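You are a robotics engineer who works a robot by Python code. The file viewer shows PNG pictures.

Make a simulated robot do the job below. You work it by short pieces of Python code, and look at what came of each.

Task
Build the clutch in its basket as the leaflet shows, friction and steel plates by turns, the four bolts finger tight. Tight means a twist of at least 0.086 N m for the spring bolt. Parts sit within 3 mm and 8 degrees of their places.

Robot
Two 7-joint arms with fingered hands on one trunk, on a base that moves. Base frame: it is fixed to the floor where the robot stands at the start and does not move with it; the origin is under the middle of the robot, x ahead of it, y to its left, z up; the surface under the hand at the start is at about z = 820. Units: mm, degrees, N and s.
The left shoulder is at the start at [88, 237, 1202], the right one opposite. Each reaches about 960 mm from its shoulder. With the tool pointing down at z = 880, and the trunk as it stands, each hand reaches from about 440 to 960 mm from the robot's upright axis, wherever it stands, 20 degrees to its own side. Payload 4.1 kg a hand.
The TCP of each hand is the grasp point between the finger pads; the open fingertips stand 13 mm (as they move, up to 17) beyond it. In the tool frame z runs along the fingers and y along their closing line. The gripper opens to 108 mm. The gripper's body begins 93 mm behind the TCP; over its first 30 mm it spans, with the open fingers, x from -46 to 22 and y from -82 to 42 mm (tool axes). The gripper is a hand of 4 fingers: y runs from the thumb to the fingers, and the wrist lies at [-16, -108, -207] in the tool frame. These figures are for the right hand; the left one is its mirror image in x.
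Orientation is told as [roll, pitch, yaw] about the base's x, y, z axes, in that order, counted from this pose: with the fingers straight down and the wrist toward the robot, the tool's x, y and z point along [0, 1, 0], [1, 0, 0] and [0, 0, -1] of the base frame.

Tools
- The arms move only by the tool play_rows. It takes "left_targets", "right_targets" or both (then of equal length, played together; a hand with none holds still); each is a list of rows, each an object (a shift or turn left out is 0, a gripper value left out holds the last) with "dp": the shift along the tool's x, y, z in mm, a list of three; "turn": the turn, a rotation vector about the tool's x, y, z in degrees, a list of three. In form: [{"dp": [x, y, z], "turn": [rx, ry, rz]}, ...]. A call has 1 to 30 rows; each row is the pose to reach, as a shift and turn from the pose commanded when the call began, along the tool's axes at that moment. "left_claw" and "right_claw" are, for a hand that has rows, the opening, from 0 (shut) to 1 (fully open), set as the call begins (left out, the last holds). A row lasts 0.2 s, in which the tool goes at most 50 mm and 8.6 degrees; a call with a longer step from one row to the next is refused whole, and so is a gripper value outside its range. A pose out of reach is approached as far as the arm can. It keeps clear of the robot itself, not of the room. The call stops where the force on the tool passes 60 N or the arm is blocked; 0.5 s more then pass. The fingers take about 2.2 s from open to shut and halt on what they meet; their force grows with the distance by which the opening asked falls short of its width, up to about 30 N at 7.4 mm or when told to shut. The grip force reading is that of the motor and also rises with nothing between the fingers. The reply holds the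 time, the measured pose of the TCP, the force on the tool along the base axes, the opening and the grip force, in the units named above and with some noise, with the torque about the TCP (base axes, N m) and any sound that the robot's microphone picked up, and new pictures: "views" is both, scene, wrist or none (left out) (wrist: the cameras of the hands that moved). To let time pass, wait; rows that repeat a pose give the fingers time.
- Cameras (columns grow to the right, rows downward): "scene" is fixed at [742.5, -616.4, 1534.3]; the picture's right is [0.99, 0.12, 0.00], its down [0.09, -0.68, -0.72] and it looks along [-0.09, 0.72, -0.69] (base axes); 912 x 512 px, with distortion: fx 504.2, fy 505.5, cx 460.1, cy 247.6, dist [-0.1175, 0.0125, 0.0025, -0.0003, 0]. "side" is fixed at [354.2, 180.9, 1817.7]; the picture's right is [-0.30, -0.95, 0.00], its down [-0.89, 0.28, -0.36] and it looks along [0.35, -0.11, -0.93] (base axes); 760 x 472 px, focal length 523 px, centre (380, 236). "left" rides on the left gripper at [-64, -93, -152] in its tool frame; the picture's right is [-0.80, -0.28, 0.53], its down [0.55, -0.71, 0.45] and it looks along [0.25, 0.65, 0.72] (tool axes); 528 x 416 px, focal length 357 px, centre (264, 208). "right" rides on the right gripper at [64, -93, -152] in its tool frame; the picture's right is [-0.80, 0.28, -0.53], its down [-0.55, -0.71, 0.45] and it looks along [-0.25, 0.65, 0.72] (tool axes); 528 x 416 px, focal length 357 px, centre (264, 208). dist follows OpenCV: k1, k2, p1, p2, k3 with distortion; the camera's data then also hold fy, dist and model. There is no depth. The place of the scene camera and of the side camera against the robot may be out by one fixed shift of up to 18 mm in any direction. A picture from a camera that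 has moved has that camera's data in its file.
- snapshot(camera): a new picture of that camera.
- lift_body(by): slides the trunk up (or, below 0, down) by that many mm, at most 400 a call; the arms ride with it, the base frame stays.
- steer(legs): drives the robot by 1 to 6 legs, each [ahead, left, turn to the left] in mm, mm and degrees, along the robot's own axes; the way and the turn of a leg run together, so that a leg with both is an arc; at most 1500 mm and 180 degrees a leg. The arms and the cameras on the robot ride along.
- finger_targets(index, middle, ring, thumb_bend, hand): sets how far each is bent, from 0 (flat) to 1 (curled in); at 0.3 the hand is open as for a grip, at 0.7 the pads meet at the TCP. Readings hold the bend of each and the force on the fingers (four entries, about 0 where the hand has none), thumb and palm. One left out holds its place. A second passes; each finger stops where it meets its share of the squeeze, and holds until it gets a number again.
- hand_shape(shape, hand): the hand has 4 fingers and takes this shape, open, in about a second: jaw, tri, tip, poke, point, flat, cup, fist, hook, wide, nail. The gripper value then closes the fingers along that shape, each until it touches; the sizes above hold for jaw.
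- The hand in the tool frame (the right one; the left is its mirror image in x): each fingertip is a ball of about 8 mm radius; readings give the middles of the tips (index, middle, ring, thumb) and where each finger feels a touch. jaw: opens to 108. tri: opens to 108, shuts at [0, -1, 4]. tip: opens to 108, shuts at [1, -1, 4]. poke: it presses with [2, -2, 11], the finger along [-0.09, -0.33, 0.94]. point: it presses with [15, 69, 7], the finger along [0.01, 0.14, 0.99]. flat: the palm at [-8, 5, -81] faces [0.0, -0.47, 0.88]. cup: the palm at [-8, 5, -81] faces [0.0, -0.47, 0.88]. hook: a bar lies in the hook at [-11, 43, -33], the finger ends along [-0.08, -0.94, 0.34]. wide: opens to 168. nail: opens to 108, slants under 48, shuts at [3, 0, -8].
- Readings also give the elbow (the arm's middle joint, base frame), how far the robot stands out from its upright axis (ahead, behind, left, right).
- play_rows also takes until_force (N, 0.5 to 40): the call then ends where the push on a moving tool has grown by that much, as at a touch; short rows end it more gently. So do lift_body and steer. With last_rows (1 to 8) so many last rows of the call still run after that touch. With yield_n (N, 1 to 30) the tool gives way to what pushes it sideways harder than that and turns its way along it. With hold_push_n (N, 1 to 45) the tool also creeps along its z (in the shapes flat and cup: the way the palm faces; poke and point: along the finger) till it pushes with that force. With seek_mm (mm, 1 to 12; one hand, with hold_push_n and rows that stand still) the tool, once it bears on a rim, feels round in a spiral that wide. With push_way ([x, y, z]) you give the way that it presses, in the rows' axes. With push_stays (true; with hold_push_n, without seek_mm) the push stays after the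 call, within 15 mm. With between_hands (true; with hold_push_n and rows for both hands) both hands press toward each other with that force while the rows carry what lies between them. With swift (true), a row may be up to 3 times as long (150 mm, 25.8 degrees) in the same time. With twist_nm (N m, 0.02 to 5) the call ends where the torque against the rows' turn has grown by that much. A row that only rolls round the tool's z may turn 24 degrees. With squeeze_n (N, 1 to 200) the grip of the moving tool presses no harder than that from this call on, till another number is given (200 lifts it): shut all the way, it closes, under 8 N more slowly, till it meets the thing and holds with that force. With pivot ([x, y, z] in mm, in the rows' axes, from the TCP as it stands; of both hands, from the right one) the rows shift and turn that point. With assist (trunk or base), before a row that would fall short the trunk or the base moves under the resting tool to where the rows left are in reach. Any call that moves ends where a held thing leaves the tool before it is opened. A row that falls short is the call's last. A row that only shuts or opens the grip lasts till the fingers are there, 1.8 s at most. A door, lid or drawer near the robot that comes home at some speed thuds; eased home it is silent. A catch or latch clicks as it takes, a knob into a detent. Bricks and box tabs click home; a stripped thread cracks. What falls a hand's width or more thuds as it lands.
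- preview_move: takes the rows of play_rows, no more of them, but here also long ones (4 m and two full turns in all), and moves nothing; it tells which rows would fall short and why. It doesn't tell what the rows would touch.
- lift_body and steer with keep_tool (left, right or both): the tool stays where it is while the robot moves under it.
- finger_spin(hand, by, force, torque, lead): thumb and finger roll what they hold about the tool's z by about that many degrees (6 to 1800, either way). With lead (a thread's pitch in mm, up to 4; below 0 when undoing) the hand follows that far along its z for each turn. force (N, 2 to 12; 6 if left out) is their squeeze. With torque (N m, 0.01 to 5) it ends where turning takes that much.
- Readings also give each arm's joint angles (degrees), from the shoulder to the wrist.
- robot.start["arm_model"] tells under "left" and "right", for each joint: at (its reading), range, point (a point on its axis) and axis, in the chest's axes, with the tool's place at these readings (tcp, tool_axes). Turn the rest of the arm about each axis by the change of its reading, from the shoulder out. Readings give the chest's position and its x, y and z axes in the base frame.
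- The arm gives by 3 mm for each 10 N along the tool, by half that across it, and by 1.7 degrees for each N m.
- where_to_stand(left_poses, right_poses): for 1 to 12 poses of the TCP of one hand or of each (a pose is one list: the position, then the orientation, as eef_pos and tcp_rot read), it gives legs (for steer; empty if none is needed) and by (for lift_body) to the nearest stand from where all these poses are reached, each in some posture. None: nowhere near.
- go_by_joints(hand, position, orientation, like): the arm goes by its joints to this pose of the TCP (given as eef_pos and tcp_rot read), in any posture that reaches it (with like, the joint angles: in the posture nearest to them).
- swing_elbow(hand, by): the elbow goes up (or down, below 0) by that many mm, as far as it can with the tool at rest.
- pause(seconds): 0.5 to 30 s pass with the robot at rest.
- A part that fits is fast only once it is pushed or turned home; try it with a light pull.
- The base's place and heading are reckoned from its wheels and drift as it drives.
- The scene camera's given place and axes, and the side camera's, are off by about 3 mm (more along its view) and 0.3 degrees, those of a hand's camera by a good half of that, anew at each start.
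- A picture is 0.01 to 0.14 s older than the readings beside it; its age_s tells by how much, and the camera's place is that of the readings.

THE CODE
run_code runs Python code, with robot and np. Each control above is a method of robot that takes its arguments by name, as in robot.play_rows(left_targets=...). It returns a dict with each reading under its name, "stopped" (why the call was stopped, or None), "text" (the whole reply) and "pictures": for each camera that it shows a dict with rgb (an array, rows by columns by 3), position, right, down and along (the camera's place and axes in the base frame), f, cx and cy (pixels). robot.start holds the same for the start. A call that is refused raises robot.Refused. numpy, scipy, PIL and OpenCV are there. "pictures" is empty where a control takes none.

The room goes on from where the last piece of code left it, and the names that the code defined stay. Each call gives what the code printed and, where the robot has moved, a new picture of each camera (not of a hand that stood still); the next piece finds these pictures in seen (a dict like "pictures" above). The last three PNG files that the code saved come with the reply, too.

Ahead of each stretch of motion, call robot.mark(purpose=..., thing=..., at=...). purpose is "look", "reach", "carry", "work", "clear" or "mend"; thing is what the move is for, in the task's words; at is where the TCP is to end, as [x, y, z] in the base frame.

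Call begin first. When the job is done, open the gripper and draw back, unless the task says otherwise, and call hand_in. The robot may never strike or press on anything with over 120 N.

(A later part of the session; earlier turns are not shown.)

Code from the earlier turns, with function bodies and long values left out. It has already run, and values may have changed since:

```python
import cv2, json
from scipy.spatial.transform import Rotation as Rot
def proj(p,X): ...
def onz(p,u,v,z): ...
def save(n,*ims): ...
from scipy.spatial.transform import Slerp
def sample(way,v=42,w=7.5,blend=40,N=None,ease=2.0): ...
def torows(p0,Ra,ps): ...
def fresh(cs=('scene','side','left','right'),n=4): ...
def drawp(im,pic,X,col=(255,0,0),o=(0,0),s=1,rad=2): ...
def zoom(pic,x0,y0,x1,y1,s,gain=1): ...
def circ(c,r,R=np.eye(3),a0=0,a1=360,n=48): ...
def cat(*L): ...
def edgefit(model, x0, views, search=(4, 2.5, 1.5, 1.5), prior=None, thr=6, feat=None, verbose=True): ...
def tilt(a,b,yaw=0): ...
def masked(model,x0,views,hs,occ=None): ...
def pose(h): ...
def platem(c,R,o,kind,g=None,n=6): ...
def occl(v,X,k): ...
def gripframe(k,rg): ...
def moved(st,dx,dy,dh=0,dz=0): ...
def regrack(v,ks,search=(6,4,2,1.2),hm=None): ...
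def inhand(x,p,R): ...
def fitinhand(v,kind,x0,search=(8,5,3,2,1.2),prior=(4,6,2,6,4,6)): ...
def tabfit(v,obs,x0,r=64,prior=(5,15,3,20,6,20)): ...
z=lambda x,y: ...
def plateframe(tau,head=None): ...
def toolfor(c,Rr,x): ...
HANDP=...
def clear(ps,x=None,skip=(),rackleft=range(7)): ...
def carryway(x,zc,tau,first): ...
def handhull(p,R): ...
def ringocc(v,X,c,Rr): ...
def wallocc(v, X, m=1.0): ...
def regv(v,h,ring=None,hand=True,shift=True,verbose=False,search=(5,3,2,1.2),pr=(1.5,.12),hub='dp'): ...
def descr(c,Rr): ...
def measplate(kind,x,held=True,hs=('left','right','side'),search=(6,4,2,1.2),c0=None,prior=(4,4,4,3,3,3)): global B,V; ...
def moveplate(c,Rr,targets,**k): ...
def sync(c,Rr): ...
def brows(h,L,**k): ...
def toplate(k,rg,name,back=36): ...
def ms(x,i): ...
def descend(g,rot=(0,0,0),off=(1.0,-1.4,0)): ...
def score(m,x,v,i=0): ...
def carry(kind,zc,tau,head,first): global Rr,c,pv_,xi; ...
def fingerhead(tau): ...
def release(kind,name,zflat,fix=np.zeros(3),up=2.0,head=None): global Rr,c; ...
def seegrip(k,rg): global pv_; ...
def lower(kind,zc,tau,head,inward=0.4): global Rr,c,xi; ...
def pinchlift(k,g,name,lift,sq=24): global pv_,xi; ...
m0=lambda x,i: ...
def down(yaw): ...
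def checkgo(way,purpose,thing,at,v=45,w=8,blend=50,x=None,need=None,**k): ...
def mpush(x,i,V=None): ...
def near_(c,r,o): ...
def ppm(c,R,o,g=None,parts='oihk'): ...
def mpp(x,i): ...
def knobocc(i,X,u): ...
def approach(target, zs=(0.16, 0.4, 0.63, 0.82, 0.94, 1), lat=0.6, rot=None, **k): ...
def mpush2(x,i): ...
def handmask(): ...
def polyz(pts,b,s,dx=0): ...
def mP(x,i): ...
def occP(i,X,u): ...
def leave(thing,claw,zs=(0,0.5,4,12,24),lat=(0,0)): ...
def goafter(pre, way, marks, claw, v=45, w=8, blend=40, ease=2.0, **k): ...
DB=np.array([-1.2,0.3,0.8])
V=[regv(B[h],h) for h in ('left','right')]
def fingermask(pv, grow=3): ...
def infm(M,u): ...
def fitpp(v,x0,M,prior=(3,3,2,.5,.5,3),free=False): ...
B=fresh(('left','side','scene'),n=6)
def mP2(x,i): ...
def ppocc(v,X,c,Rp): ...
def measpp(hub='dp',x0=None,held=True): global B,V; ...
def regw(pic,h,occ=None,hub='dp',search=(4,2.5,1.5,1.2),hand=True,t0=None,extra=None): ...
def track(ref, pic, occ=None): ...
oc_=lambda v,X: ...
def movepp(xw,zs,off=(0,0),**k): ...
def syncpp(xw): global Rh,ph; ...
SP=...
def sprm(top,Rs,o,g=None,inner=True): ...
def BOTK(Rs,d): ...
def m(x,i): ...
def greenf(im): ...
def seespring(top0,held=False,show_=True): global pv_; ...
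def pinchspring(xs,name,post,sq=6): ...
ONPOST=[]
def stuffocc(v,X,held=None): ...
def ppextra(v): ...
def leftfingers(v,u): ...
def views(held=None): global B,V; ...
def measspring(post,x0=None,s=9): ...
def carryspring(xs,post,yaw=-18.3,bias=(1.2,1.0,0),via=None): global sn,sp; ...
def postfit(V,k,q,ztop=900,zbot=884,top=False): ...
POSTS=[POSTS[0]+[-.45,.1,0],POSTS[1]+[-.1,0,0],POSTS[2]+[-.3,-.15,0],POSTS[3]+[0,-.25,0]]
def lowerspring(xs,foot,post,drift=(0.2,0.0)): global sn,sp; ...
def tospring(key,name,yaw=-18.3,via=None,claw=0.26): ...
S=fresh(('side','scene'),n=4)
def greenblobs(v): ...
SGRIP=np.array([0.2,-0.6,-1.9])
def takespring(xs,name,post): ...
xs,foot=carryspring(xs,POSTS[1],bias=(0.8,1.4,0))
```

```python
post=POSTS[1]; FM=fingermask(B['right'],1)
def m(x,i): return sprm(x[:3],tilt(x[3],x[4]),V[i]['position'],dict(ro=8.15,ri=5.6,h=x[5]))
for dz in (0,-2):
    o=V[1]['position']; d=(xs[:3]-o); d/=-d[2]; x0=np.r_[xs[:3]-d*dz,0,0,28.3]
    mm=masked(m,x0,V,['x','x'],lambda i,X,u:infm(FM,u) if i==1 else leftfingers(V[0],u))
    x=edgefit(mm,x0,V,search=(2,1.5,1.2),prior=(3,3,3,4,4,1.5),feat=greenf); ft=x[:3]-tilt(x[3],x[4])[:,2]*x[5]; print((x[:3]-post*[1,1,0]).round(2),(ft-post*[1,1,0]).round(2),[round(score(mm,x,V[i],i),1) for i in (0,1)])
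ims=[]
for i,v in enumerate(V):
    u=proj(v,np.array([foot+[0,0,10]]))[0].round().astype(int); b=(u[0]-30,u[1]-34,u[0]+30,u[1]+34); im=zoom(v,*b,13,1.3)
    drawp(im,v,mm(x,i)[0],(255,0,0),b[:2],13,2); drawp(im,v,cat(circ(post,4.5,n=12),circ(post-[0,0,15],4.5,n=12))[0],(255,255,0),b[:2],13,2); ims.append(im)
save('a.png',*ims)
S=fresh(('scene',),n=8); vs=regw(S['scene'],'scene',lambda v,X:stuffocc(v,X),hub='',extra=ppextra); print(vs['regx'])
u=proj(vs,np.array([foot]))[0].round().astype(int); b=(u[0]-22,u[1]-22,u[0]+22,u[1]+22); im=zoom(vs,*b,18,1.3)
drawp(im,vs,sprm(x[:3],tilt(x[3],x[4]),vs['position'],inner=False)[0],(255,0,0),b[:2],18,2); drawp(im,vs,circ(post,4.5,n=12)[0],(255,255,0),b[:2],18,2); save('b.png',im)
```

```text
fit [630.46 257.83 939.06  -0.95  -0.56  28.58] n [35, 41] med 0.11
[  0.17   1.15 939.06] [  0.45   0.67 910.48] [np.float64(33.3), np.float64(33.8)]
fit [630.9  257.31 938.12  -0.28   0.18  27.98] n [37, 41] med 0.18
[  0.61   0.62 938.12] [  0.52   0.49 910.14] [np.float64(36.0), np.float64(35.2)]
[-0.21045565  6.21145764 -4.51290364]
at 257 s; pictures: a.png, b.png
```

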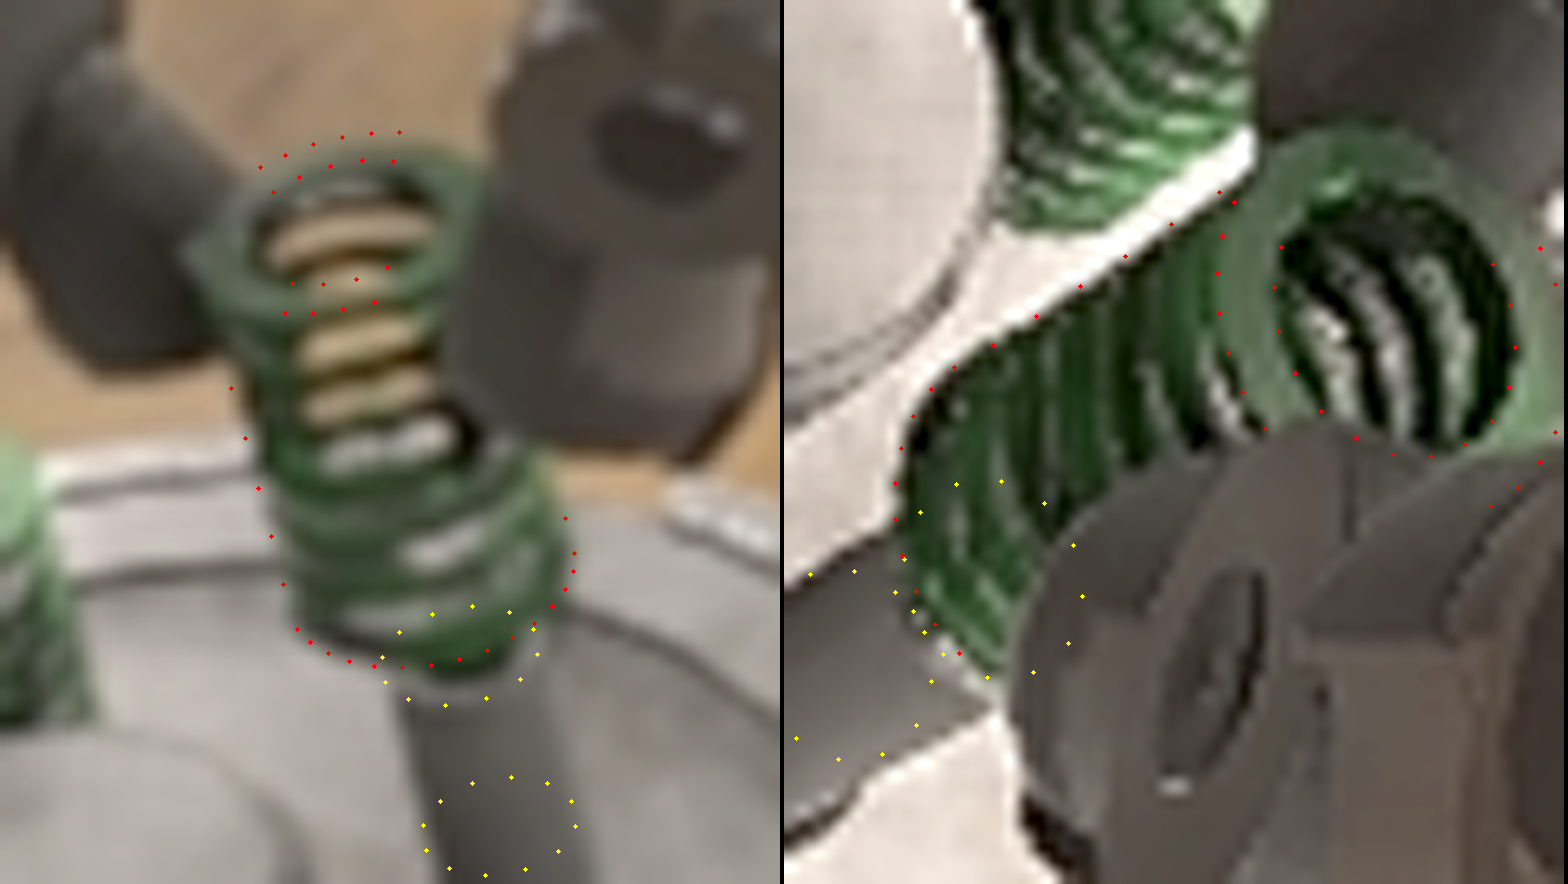

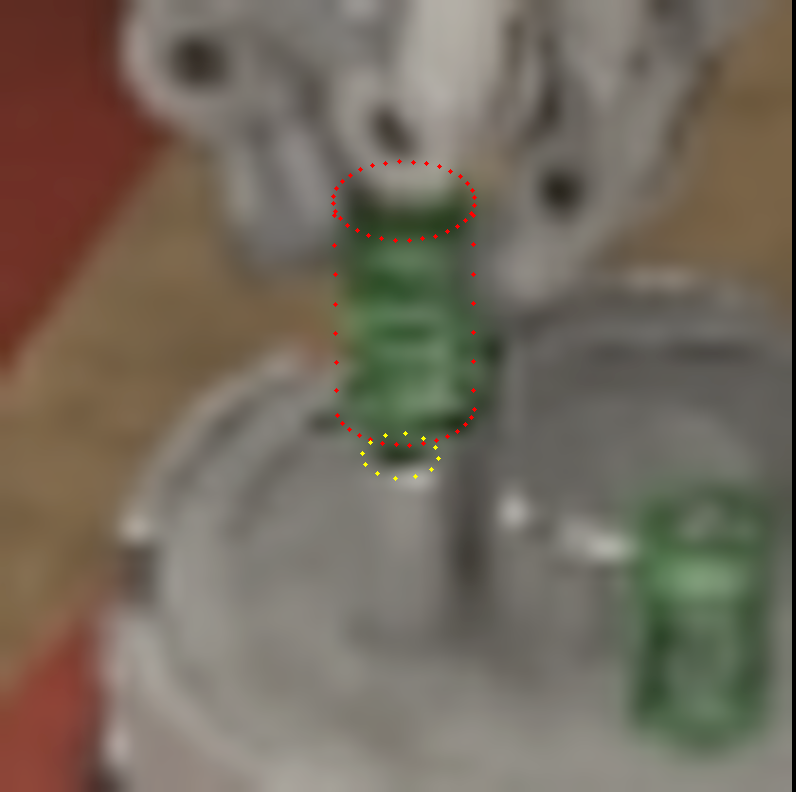

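```python
xs=np.r_[post[:2]+[0.7,0.3],938.2,0,0]; foot=np.r_[post[:2]+[0.6,0.3],909.9]
xs,foot=lowerspring(xs,foot,POSTS[1],drift=(0.0,0.0))
```

```text
t 259.7 stop None | right [631.0, 254.8, 904.8] [0.2, -0.5, -18.4] F [-0.5, 0.5, 0.9] M [0.0, -0.02, -0.02] w 12.7 gf 6.1 [4.5, 0.0, 0.0, 0.0, 5.4, 0.0]
    ["right joints allow a turn about the tool's z of: [60.0, -70.0]"]
moved [ -0.17  -1.81 -33.33]
reg [[-0.2, -2.9, -0.1], [-0.7, -1.4, -0.2]] [243, 248]
fit [630.32 255.49 905.31   0.01  -0.15] n [41, 46] med 0.17
top [  0.04  -1.19 905.31] foot [  0.11  -1.19 877.01]
at 260 s; pictures: scene, right, side, a.png
```

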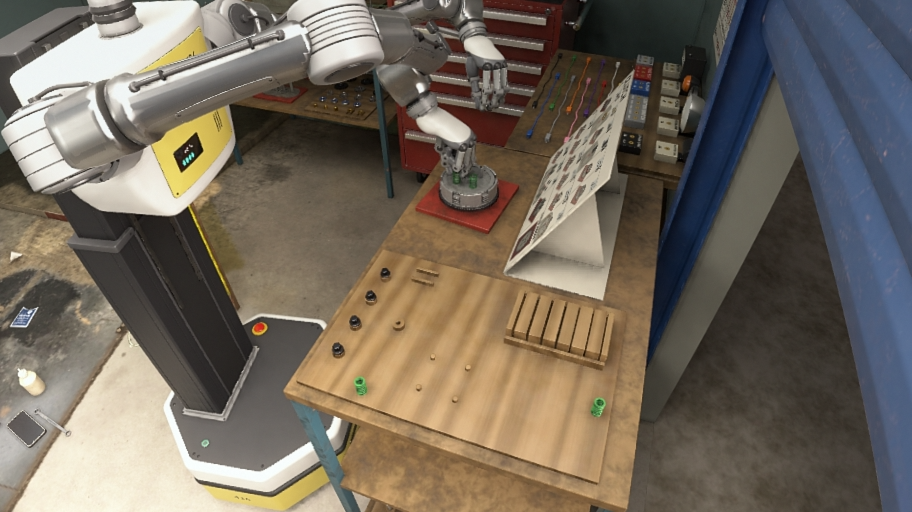

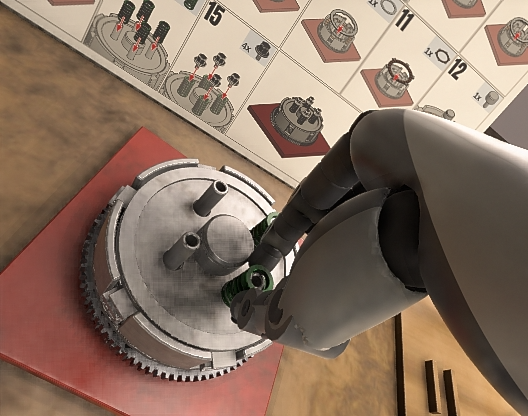

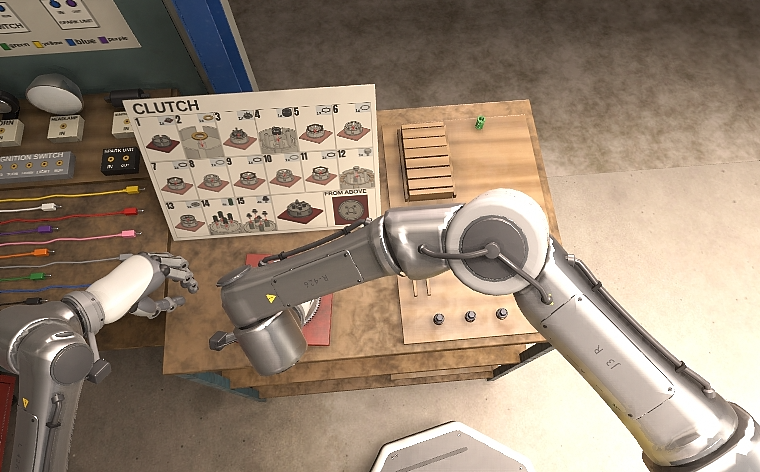

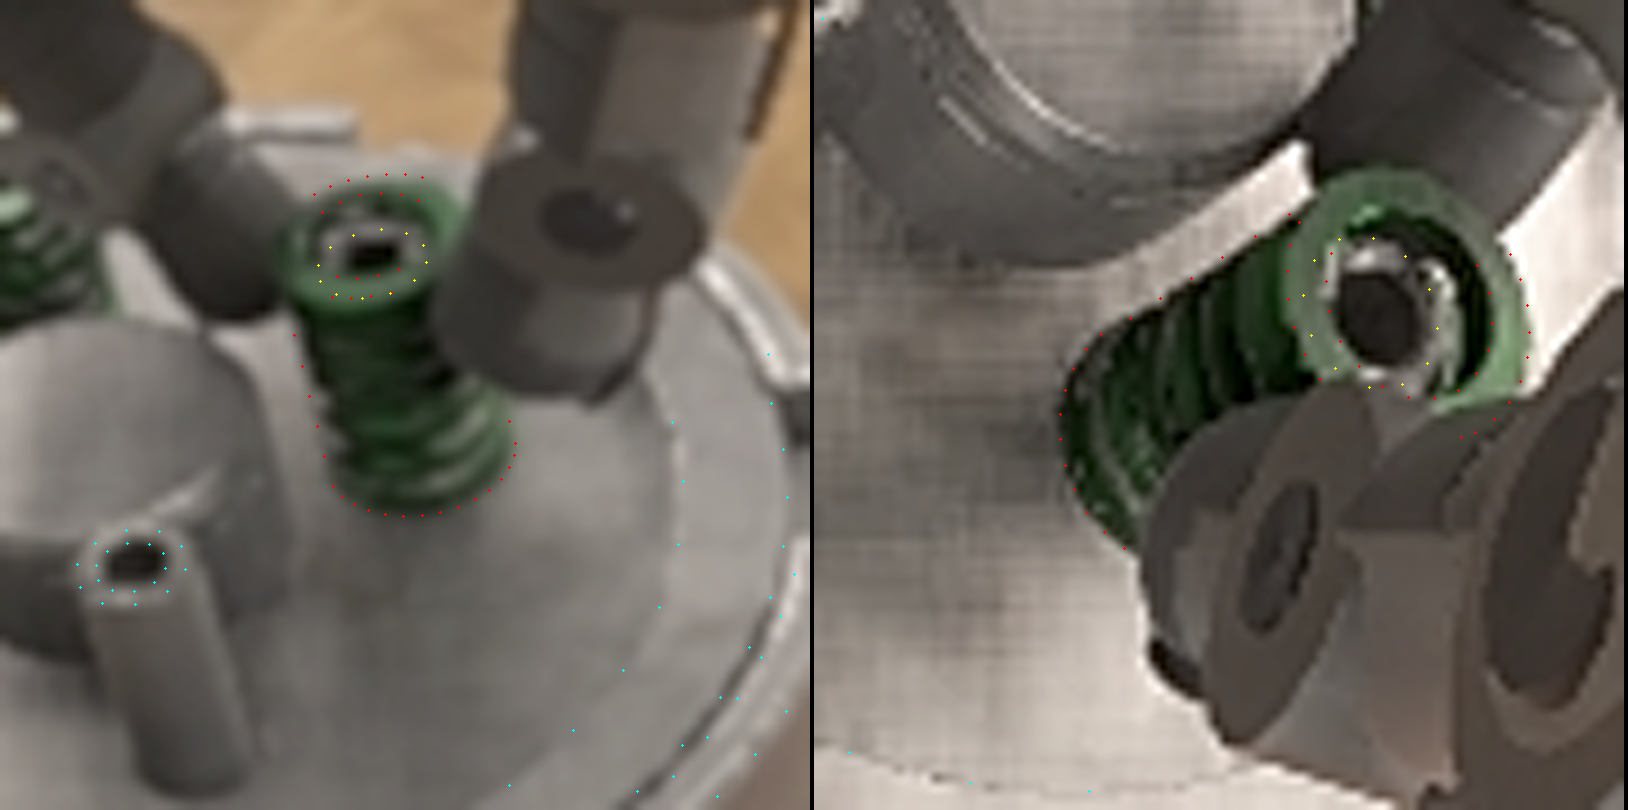

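```python
r=leave('spring 2',0.19,zs=(0,0.7,5,15,29)); ONPOST.append((POSTS[1],8.2,905.6))
xs=tospring('C','spring 3',yaw=-24)
```

```text
t 262.6 stop None | right [631.1, 254.6, 932.0] [0.2, -0.5, -18.4] F [0.3, 1.0, -0.3] M [-0.05, 0.02, 0.0] w 20.3 gf 0.0 [0.0, 0.0, 0.0, 0.0, 0.0, 0.0]
    ["right joints allow a turn about the tool's z of: [70.0, -80.0]"]
13 {'hand-leaflet': 155, 'hand-rack': 1054, 'hand-table': 23, 'hand-lefthand': 108, 'hand-posts': 26}
every row is in reach
t 266.2 stop None | right [544.6, -235.5, 894.4] [0.0, -0.2, -24.1] F [-0.3, -0.2, 0.5] M [0.0, 0.02, 0.01] w 26.8 gf 0.0 [0.1, 0.0, 0.1, 0.0, 0.0, 0.0]
    ["right joints allow a turn about the tool's z of: [280.0, -60.0]"]
[[0.1, 21.9, 3.7], [-8.7, -4.3, -50.7], [-27.1, -7.9, -60.2], [-0.8, -22.0, 2.7]] [105.6, 70.3, -125.0, 135.5, -136.2, 67.0, -54.8] [411.4, -430.8, 1346.1]
fit [ 543.69 -232.69  858.68    0.01   -0.  ] n [72] med 0.14
top in tool [ 2.25 -2.26 35.17]
at 266 s; pictures: scene, right, side, a.png
```

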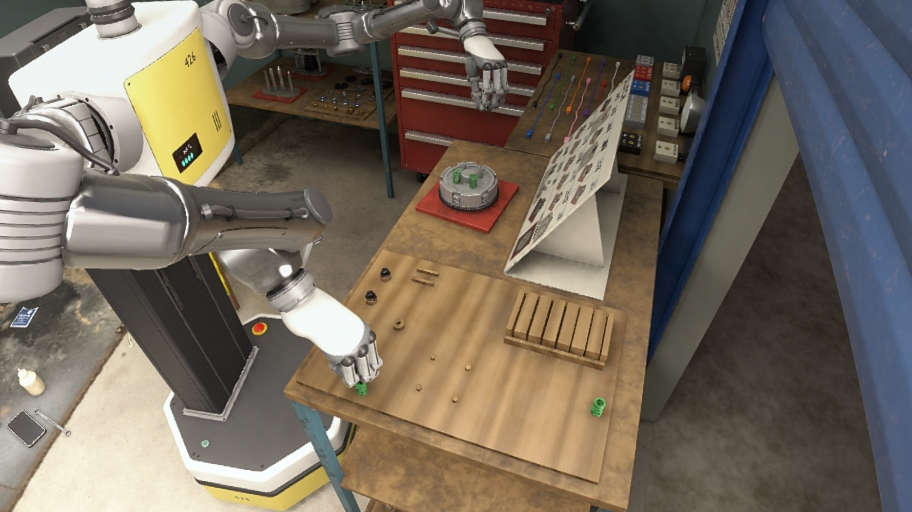

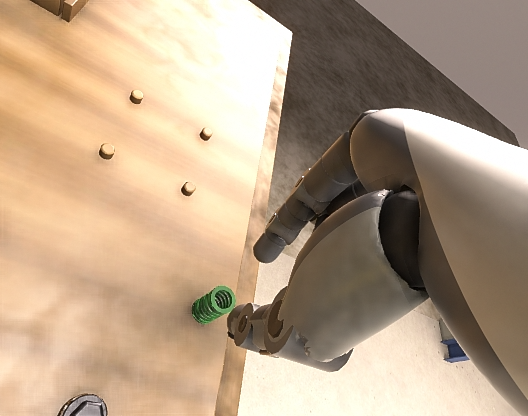

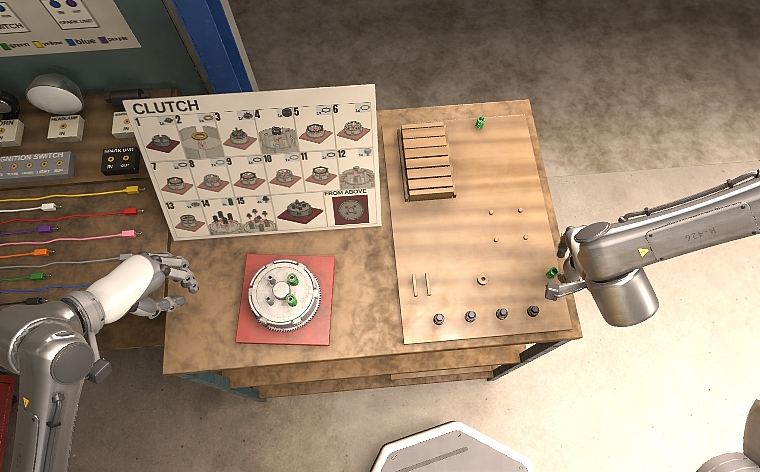

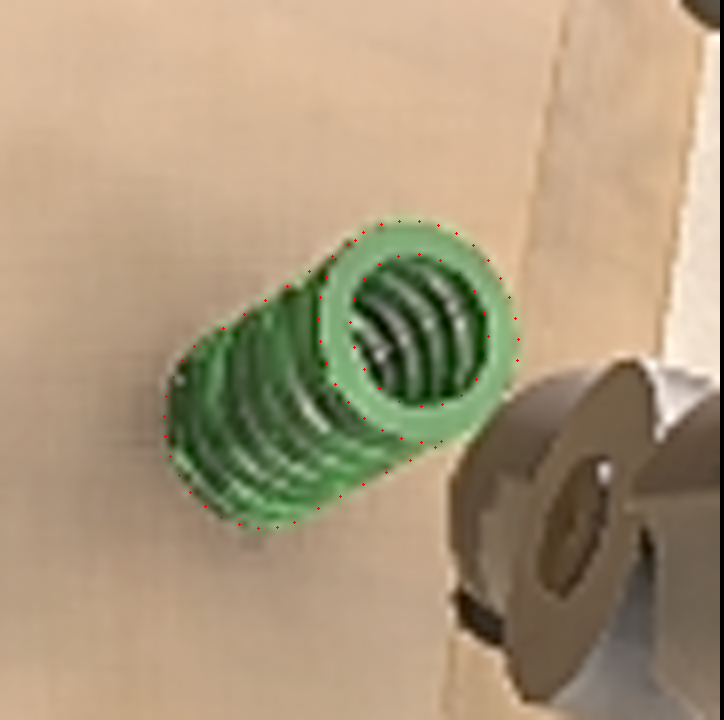

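```python
xs=takespring(xs,'spring 3',POSTS[2])
assert np.abs(xs[3:5]).max()<4
xs,foot=carryspring(xs,POSTS[2],bias=(0.8,1.2,0.5))
```

```text
t 267.9 stop None | right [542.6, -230.7, 857.8] [0.0, -0.2, -24.1] F [-0.6, -0.8, -0.4] M [0.02, -0.02, 0.02] w 26.8 gf 0.2 [0.1, 0.0, 0.1, 0.0, 0.0, 0.0]
    ["right joints allow a turn about the tool's z of: [280.0, -80.0]"]
fit [ 544.01 -232.32  858.7    -0.01   -0.  ] n [74] med 0.1
top in tool [-1.44  1.48 -1.19]
d [-1.64  2.08  1.31]
t 268.9 stop None | right [544.2, -233.8, 857.8] [0.0, -0.2, -24.1] F [-0.3, 1.0, -0.1] M [-0.01, -0.01, 0.03] w 14.0 gf 5.9 [4.6, 0.0, 0.0, 0.0, 4.6, 0.1]
    ["right joints allow a turn about the tool's z of: [280.0, -80.0]"]
[[0.9, 12.9, 3.6], [-8.7, -3.7, -52.9], [-27.4, -8.3, -61.9], [0.4, -14.9, 2.9]]
t 270.1 stop None | right [545.7, -232.7, 891.6] [0.0, -0.3, -24.1] F [-0.2, -0.2, 0.2] M [0.0, 0.02, -0.02] w 12.5 gf 6.1 [6.0, 0.0, 0.0, 0.0, 6.0, 0.1]
    ["right joints allow a turn about the tool's z of: [280.0, -60.0]"]
fit [ 544.76 -231.72  892.85    0.18    0.14] n [50] med 0.08
top in tool [ 0.58 -1.   -1.84]
15 {'hand-leaflet': 141, 'hand-rack': 1064, 'hand-table': 35, 'hand-lefthand': 58, 'hand-posts': 24}
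every row is in reach
t 274.2 stop None | right [679.3, 281.7, 935.7] [-0.3, -0.5, -18.4] F [0.9, -0.5, 0.6] M [0.0, 0.0, -0.01] w 11.6 gf 6.3 [5.9, 0.1, 0.0, 0.0, 6.0, 0.0]
    ["right joints allow a turn about the tool's z of: [30.0, -80.0]"]
[[0.9, 12.9, 3.6], [-9.2, -1.9, -63.1], [-27.3, -6.0, -71.4], [0.4, -14.9, 2.9]] [108.9, -0.1, -98.2, 59.6, -101.8, 76.6, -76.2] [503.3, -0.7, 1277.9]
reg [[-0.5, -2.5, 0.4], [-1.3, -1.6, -1.1]] [252, 269]
fit [678.65 282.71 936.61  -0.16  -0.69] n [30, 44] med 0.2
top [ -1.65   0.94 936.61] foot [ -1.31   0.86 908.31]
at 274 s; pictures: scene, right, side, a.png
```

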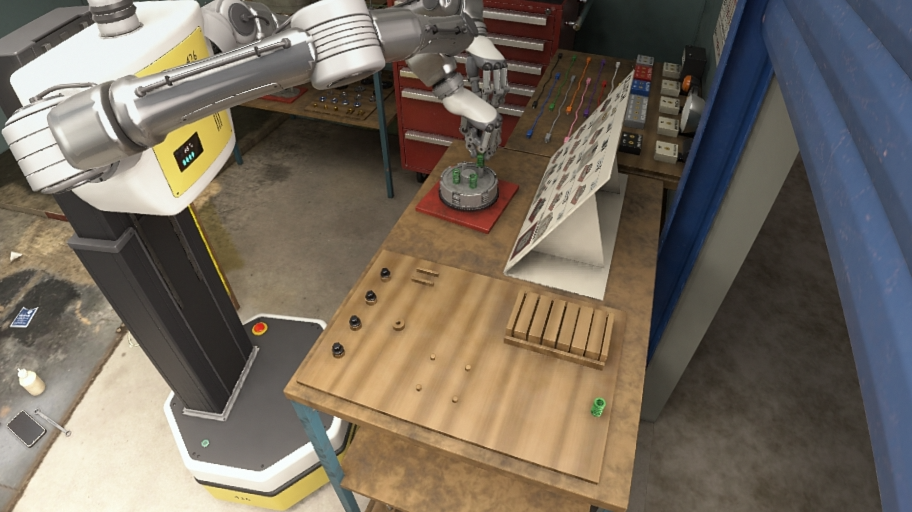

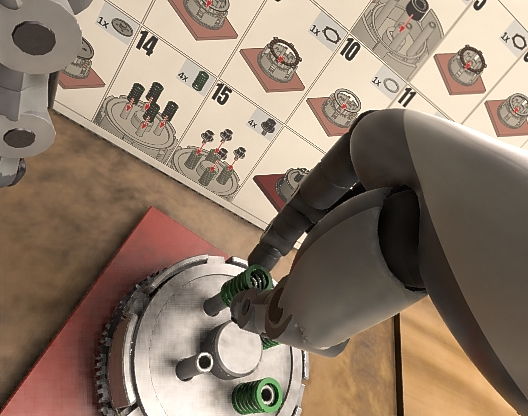

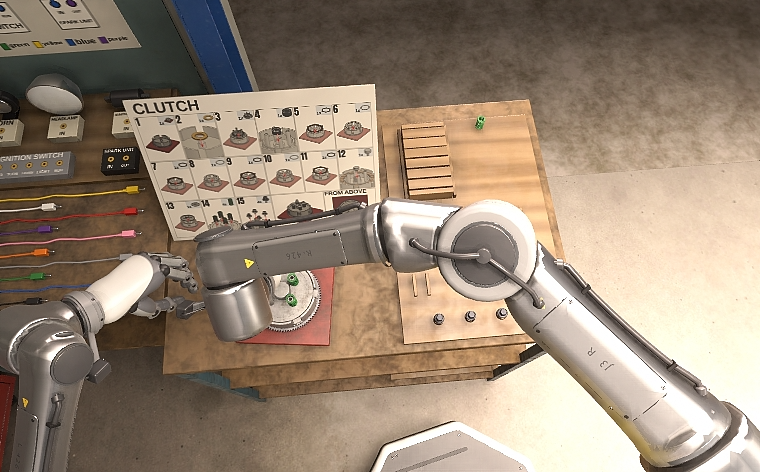

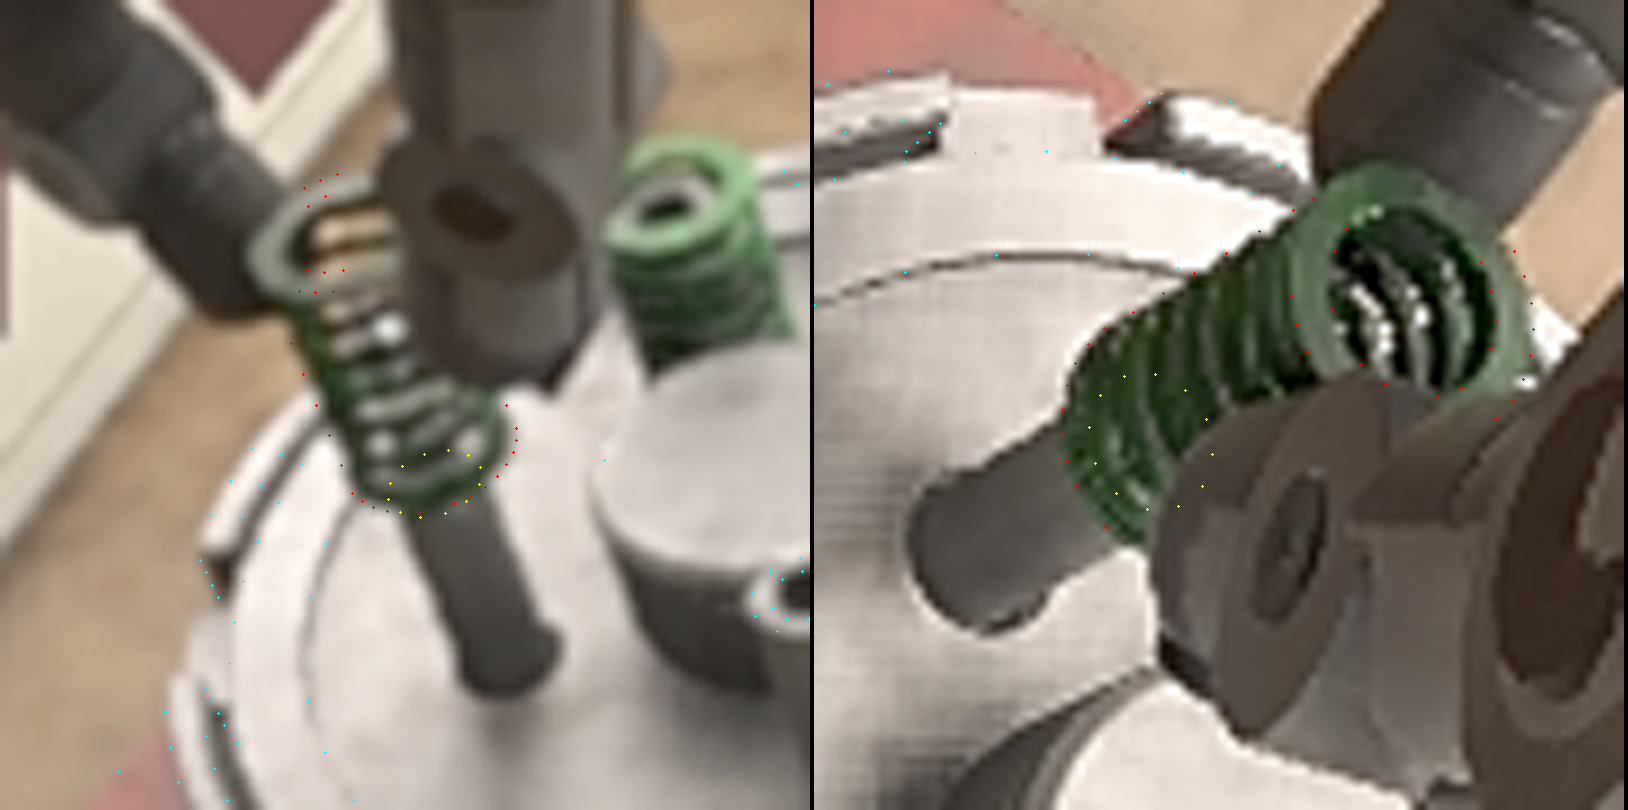

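```python
xs,foot=lowerspring(xs,foot,POSTS[2],drift=(0.1,-0.3))
pl,Rl=pose('left'); from scipy.spatial import ConvexHull
def dense_hull(P):
    H=ConvexHull(P); out=[]
    for s in H.simplices:
        for a in np.linspace(0,1,9):
            for b in np.linspace(0,1-a,max(2,int(9*(1-a)))): out.append(a*P[s[0]]+b*P[s[1]]+(1-a-b)*P[s[2]])
    return np.array(out)
HD=dense_hull(HANDP); LH=pl+(HD*[-1,1,1])@Rl.T
from scipy.spatial import cKDTree
LT=cKDTree(LH)
for q in POSTS:
    print([round(LT.query(q+[0,0,dz]+HD@down(yw).T)[0].min()) for yw in (-18.3,0) for dz in (10,50)])
```

```text
t 276.8 stop stopped in row 10 (right hand): the force on the tool changed by as much as was asked; the commanded pose now lies on the row's line, as far along as the tool got | right [680.6, 280.7, 907.3] [-0.3, -0.5, -18.4] F [0.3, 0.7, 1.2] M [0.0, 0.01, 0.01] w 12.0 gf 6.6 [5.7, 0.0, 0.0, 0.0, 6.9, 0.0]
    ["right joints allow a turn about the tool's z of: [30.0, -80.0]", "stopped in row 10 (right hand): the force on the tool changed by as much as was asked; the commanded pose now lies on the row's line, as far along as the tool got"]
moved [  1.6   -0.97 -27.57]
reg [[-0.2, -3.0, -0.1], [-1.8, -1.8, -2.7]] [223, 262]
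fit [680.33 281.05 907.97  -0.22   0.45] n [31, 48] med 0.15
top [  0.02  -0.72 907.97] foot [ -0.2   -0.83 879.67]
[64, 64, 98, 96]
[73, 70, 104, 101]
[26, 26, 59, 56]
[34, 32, 65, 62]
at 277 s; pictures: scene, right, side, a.png
```

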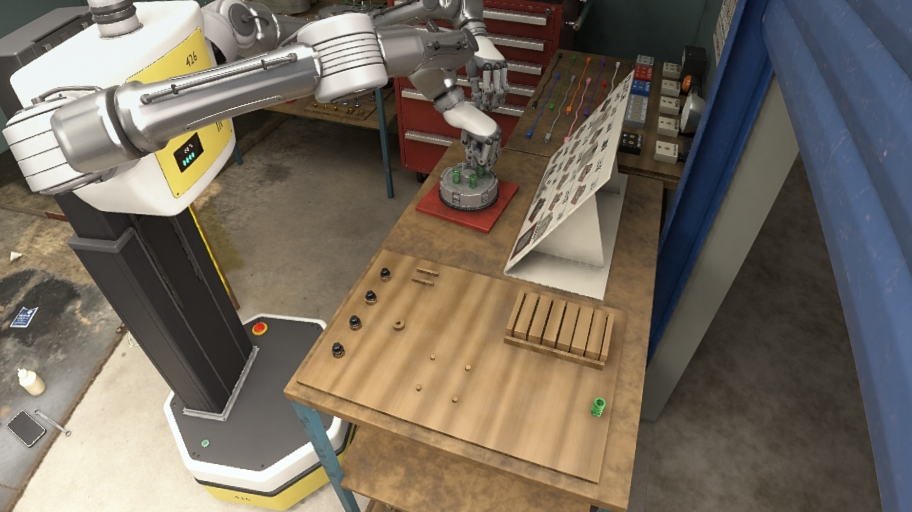

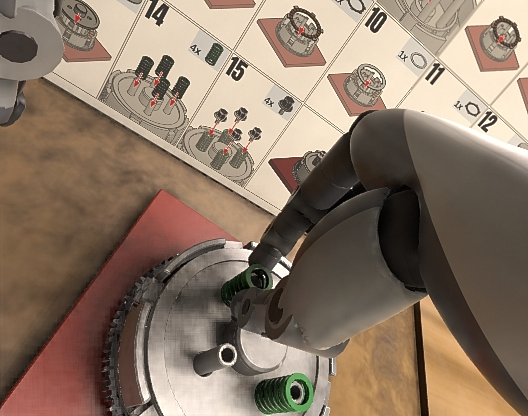

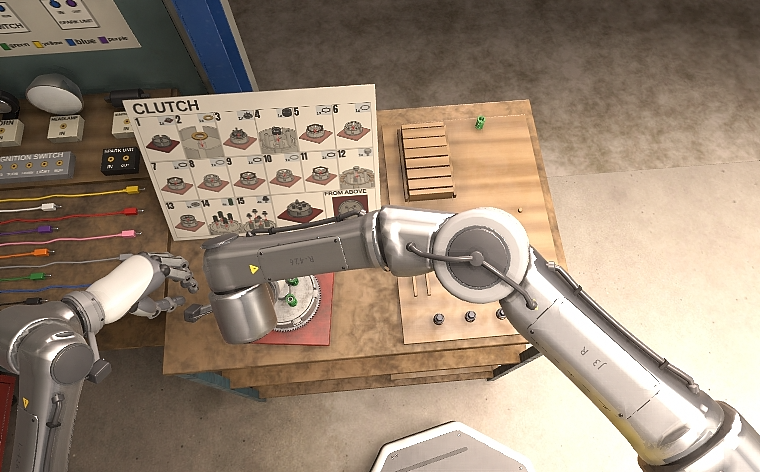

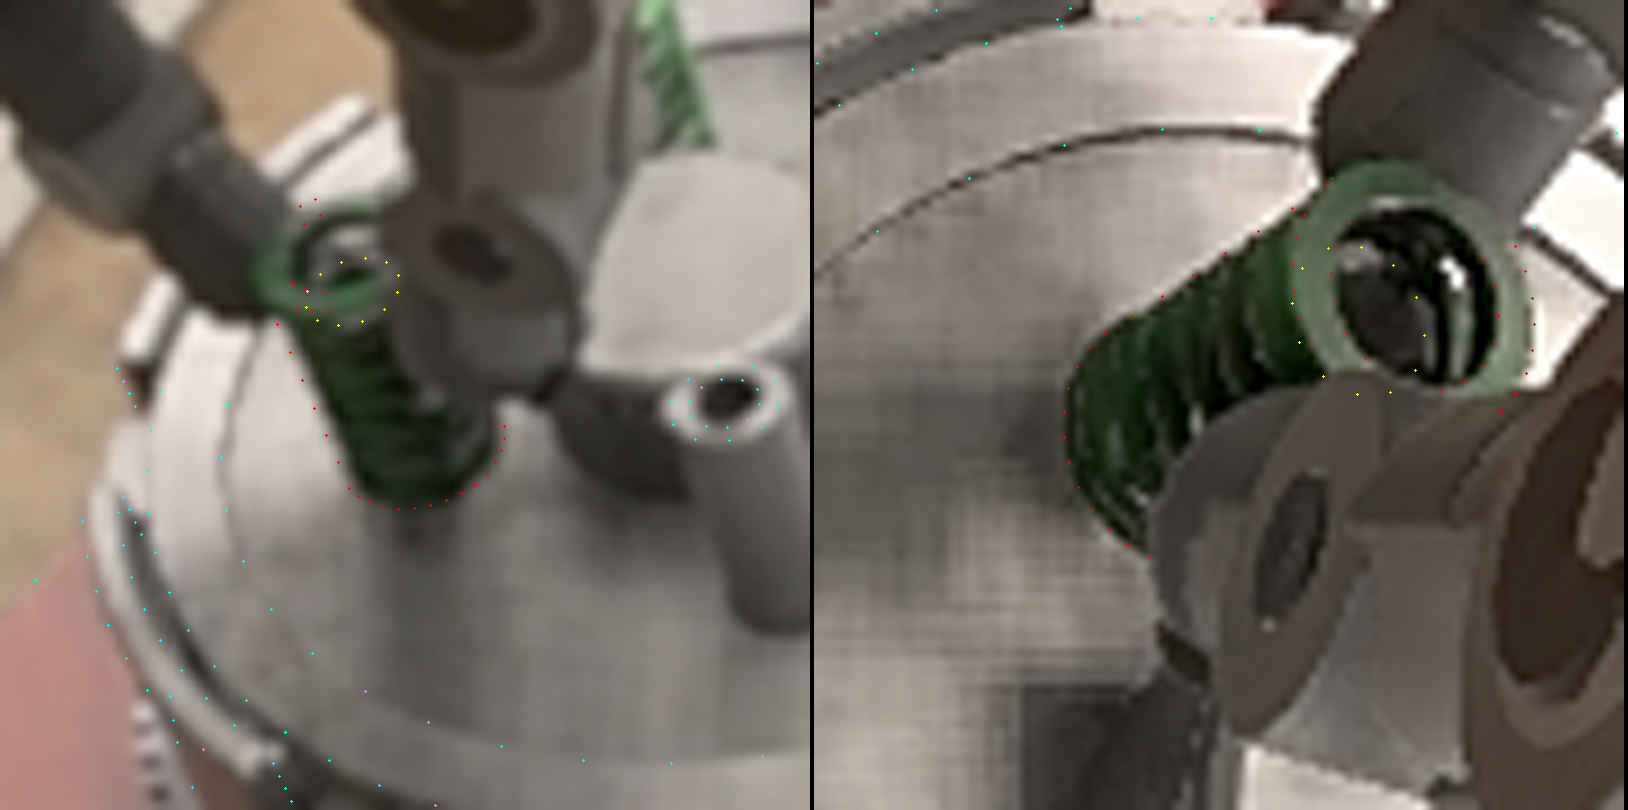

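```python
r=leave('spring 3',0.19,zs=(0.8,1.6,6,15,28)); 
xs3,foot=measspring(POSTS[2],x0=np.r_[POSTS[2][:2],905.6,0,0]); ONPOST.append((POSTS[2],8.2,905.6))
import shutil; shutil.copy('a.png','b.png')
p,R=pose('right')
for yw in (-18.3,-30,-10):
    Rg=down(yw); pg=SP['A']+[0,0,.6]+DB-Rg@SGRIP; ps=sample([(p,R),(np.array([680,0,945.]),down((yw-18.3)/2)),(pg+[0,0,50],Rg),(pg,Rg)],blend=40)
    print(yw,robot.preview_move(right_targets=torows(p,R,ps))['text'].split('\n')[0])
```

```text
t 279.3 stop None | right [679.5, 280.6, 936.7] [-0.3, -0.6, -18.4] F [0.2, -0.3, -0.4] M [0.0, -0.01, 0.03] w 19.1 gf 0.1 [0.1, 0.0, 0.0, 0.1, 0.0, 0.0]
    ["right joints allow a turn about the tool's z of: [40.0, -80.0]"]
reg [[-0.4, -2.7, 0.2], [-0.5, -2.4, -0.6]] [253, 290]
fit [680.26 282.   905.69  -0.11   0.29] n [74, 71] med 0.19
top [ -0.04   0.24 905.69] foot [ -0.18   0.18 877.39]
-18.3 every row is in reach
-30 every row is in reach
-10 every row is in reach
at 279 s; pictures: scene, right, side, a.png, b.png
```

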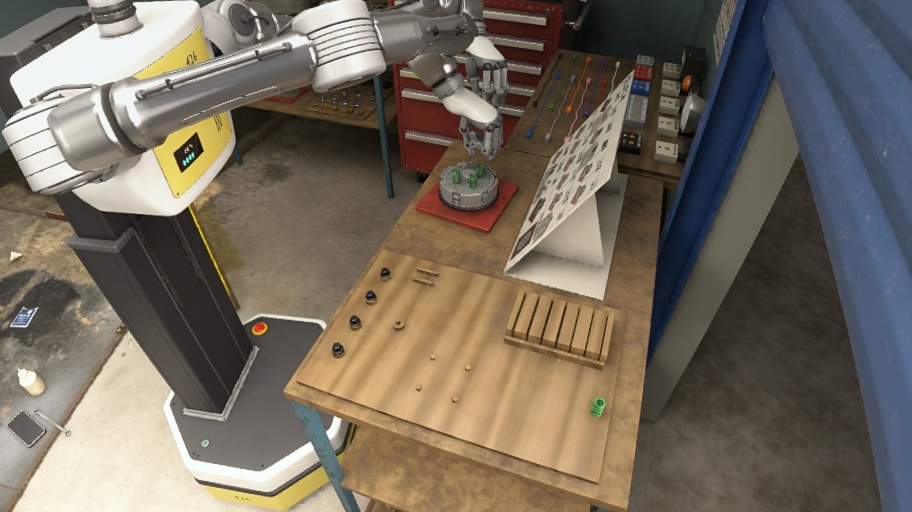

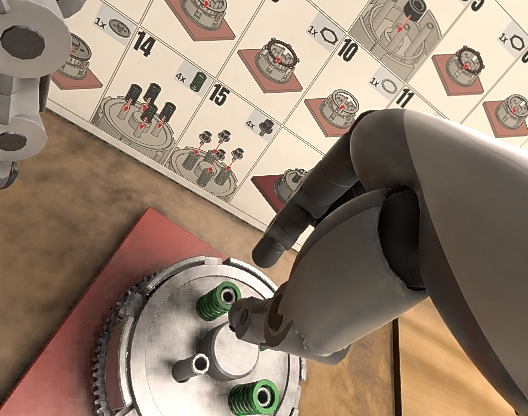

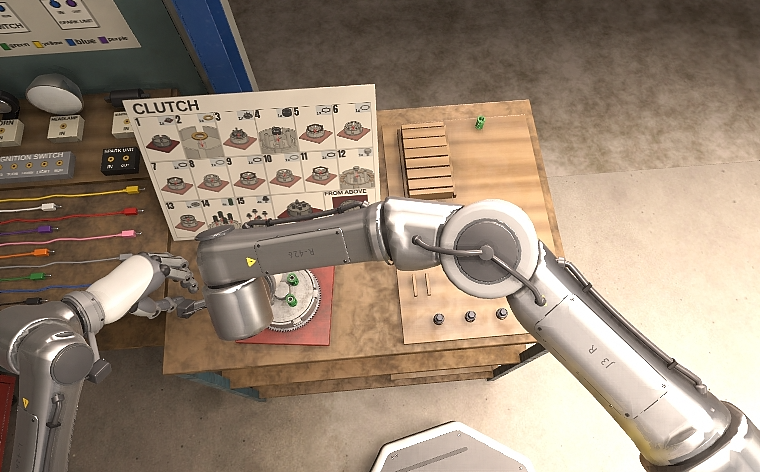

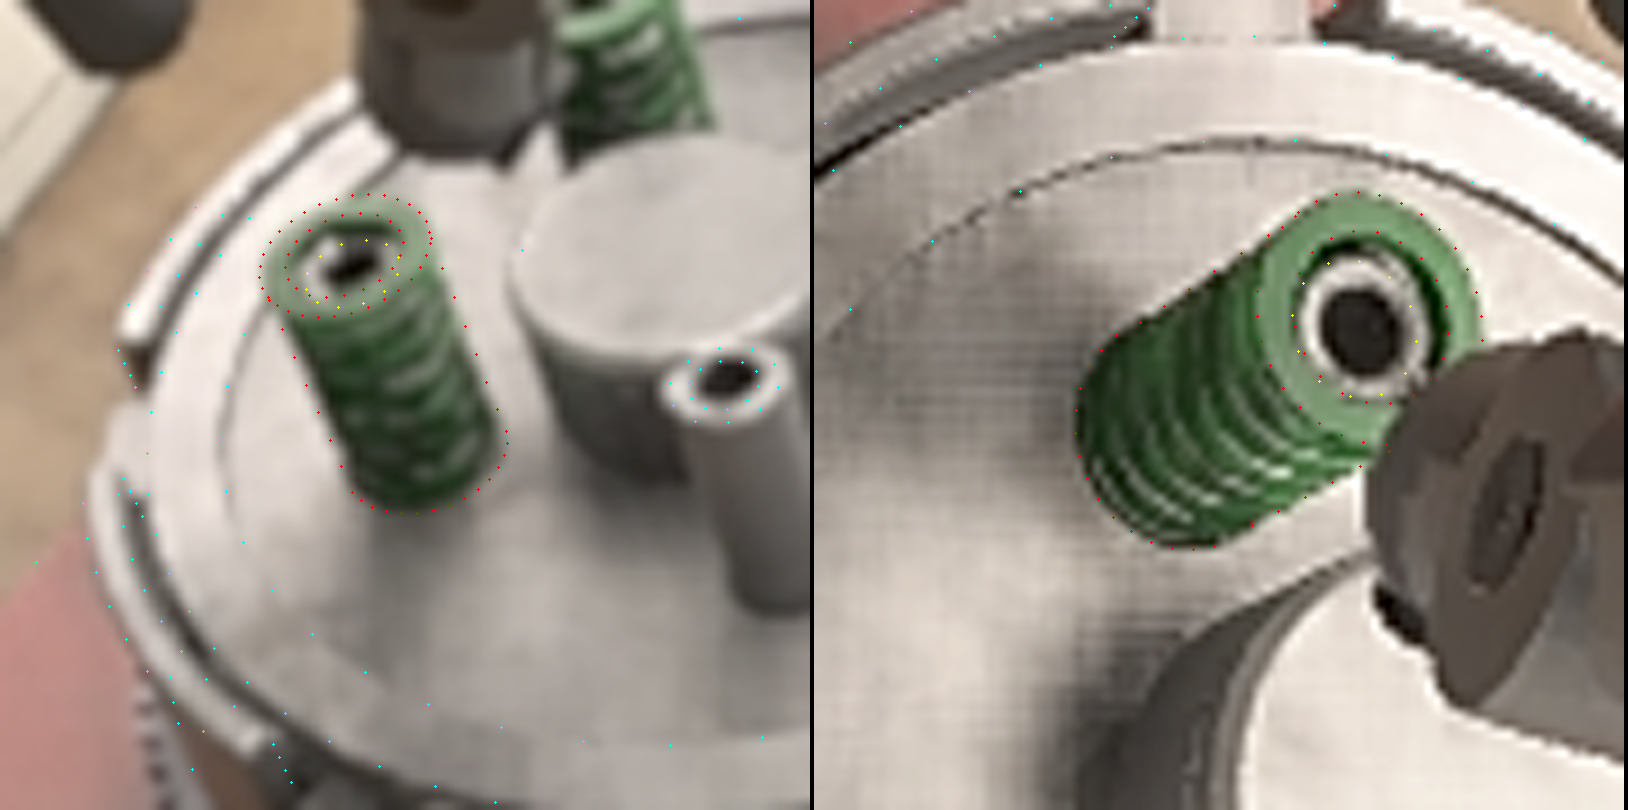

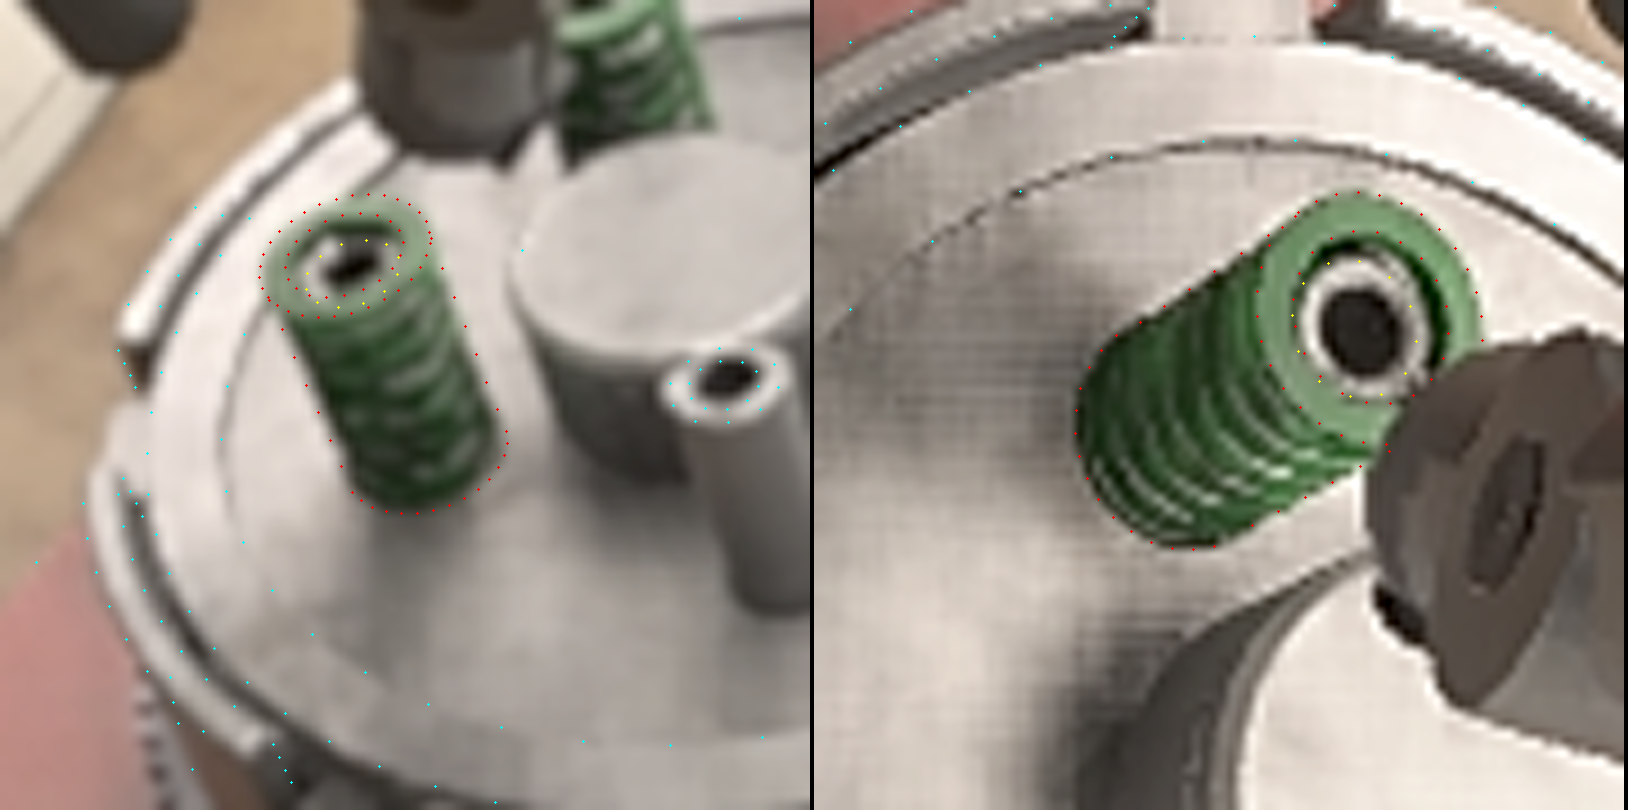

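```python
def tospring2(key,name,yaw,via):
    Rg=down(yaw); pg=SP[key]+[0,0,.6]+DB-Rg@SGRIP; hov=pg+[0,0,35]; p,R=pose('right'); via=np.array(via,float); sl=Slerp([0,1],Rot.from_matrix([R,Rg]))
    d0=(via-p)*[1,1,0]; d0/=np.linalg.norm(d0); d=(hov-via)*[1,1,0]; d/=np.linalg.norm(d)
    way=[(p+d0*25+[0,0,12],sl(.05).as_matrix()),(via,sl(.5).as_matrix()),(hov-d*45+[0,0,22],Rg),(hov,Rg)]
    r=checkgo(way,'reach',name,pg,blend=[22,140,40],claw=0.26)
    return seespring(SP[key]+[0,0,.6]+DB)
xs=tospring2('A','spring 4',-20,[705,-30,940])
```

```text
15 {'hand-leaflet': 60, 'hand-rack': 1160, 'hand-table': 23, 'hand-lefthand': 71, 'hand-posts': 30}
every row is in reach
t 283.5 stop None | right [905.8, -226.1, 888.8] [-0.1, 0.1, -19.6] F [-0.3, 0.2, 0.7] M [-0.02, 0.01, -0.01] w 23.5 gf 0.0 [0.0, 0.0, 0.0, 0.0, 0.1, 0.0]
    ["right joints allow a turn about the tool's z of: [60.0, -20.0]"]
[[0.7, 21.5, 4.4], [-9.2, -3.5, -50.9], [-26.6, -7.5, -60.2], [-1.1, -21.1, 3.0]] [87.5, 46.4, -103.3, 53.8, -98.9, 45.0, -122.9] [518.1, -330.8, 1231.4]
fit [ 903.92 -225.4   858.49    0.      0.  ] n [63] med 0.2
top in tool [ 0.07 -2.11 30.43]
at 284 s; pictures: scene, right, side, a.png
```

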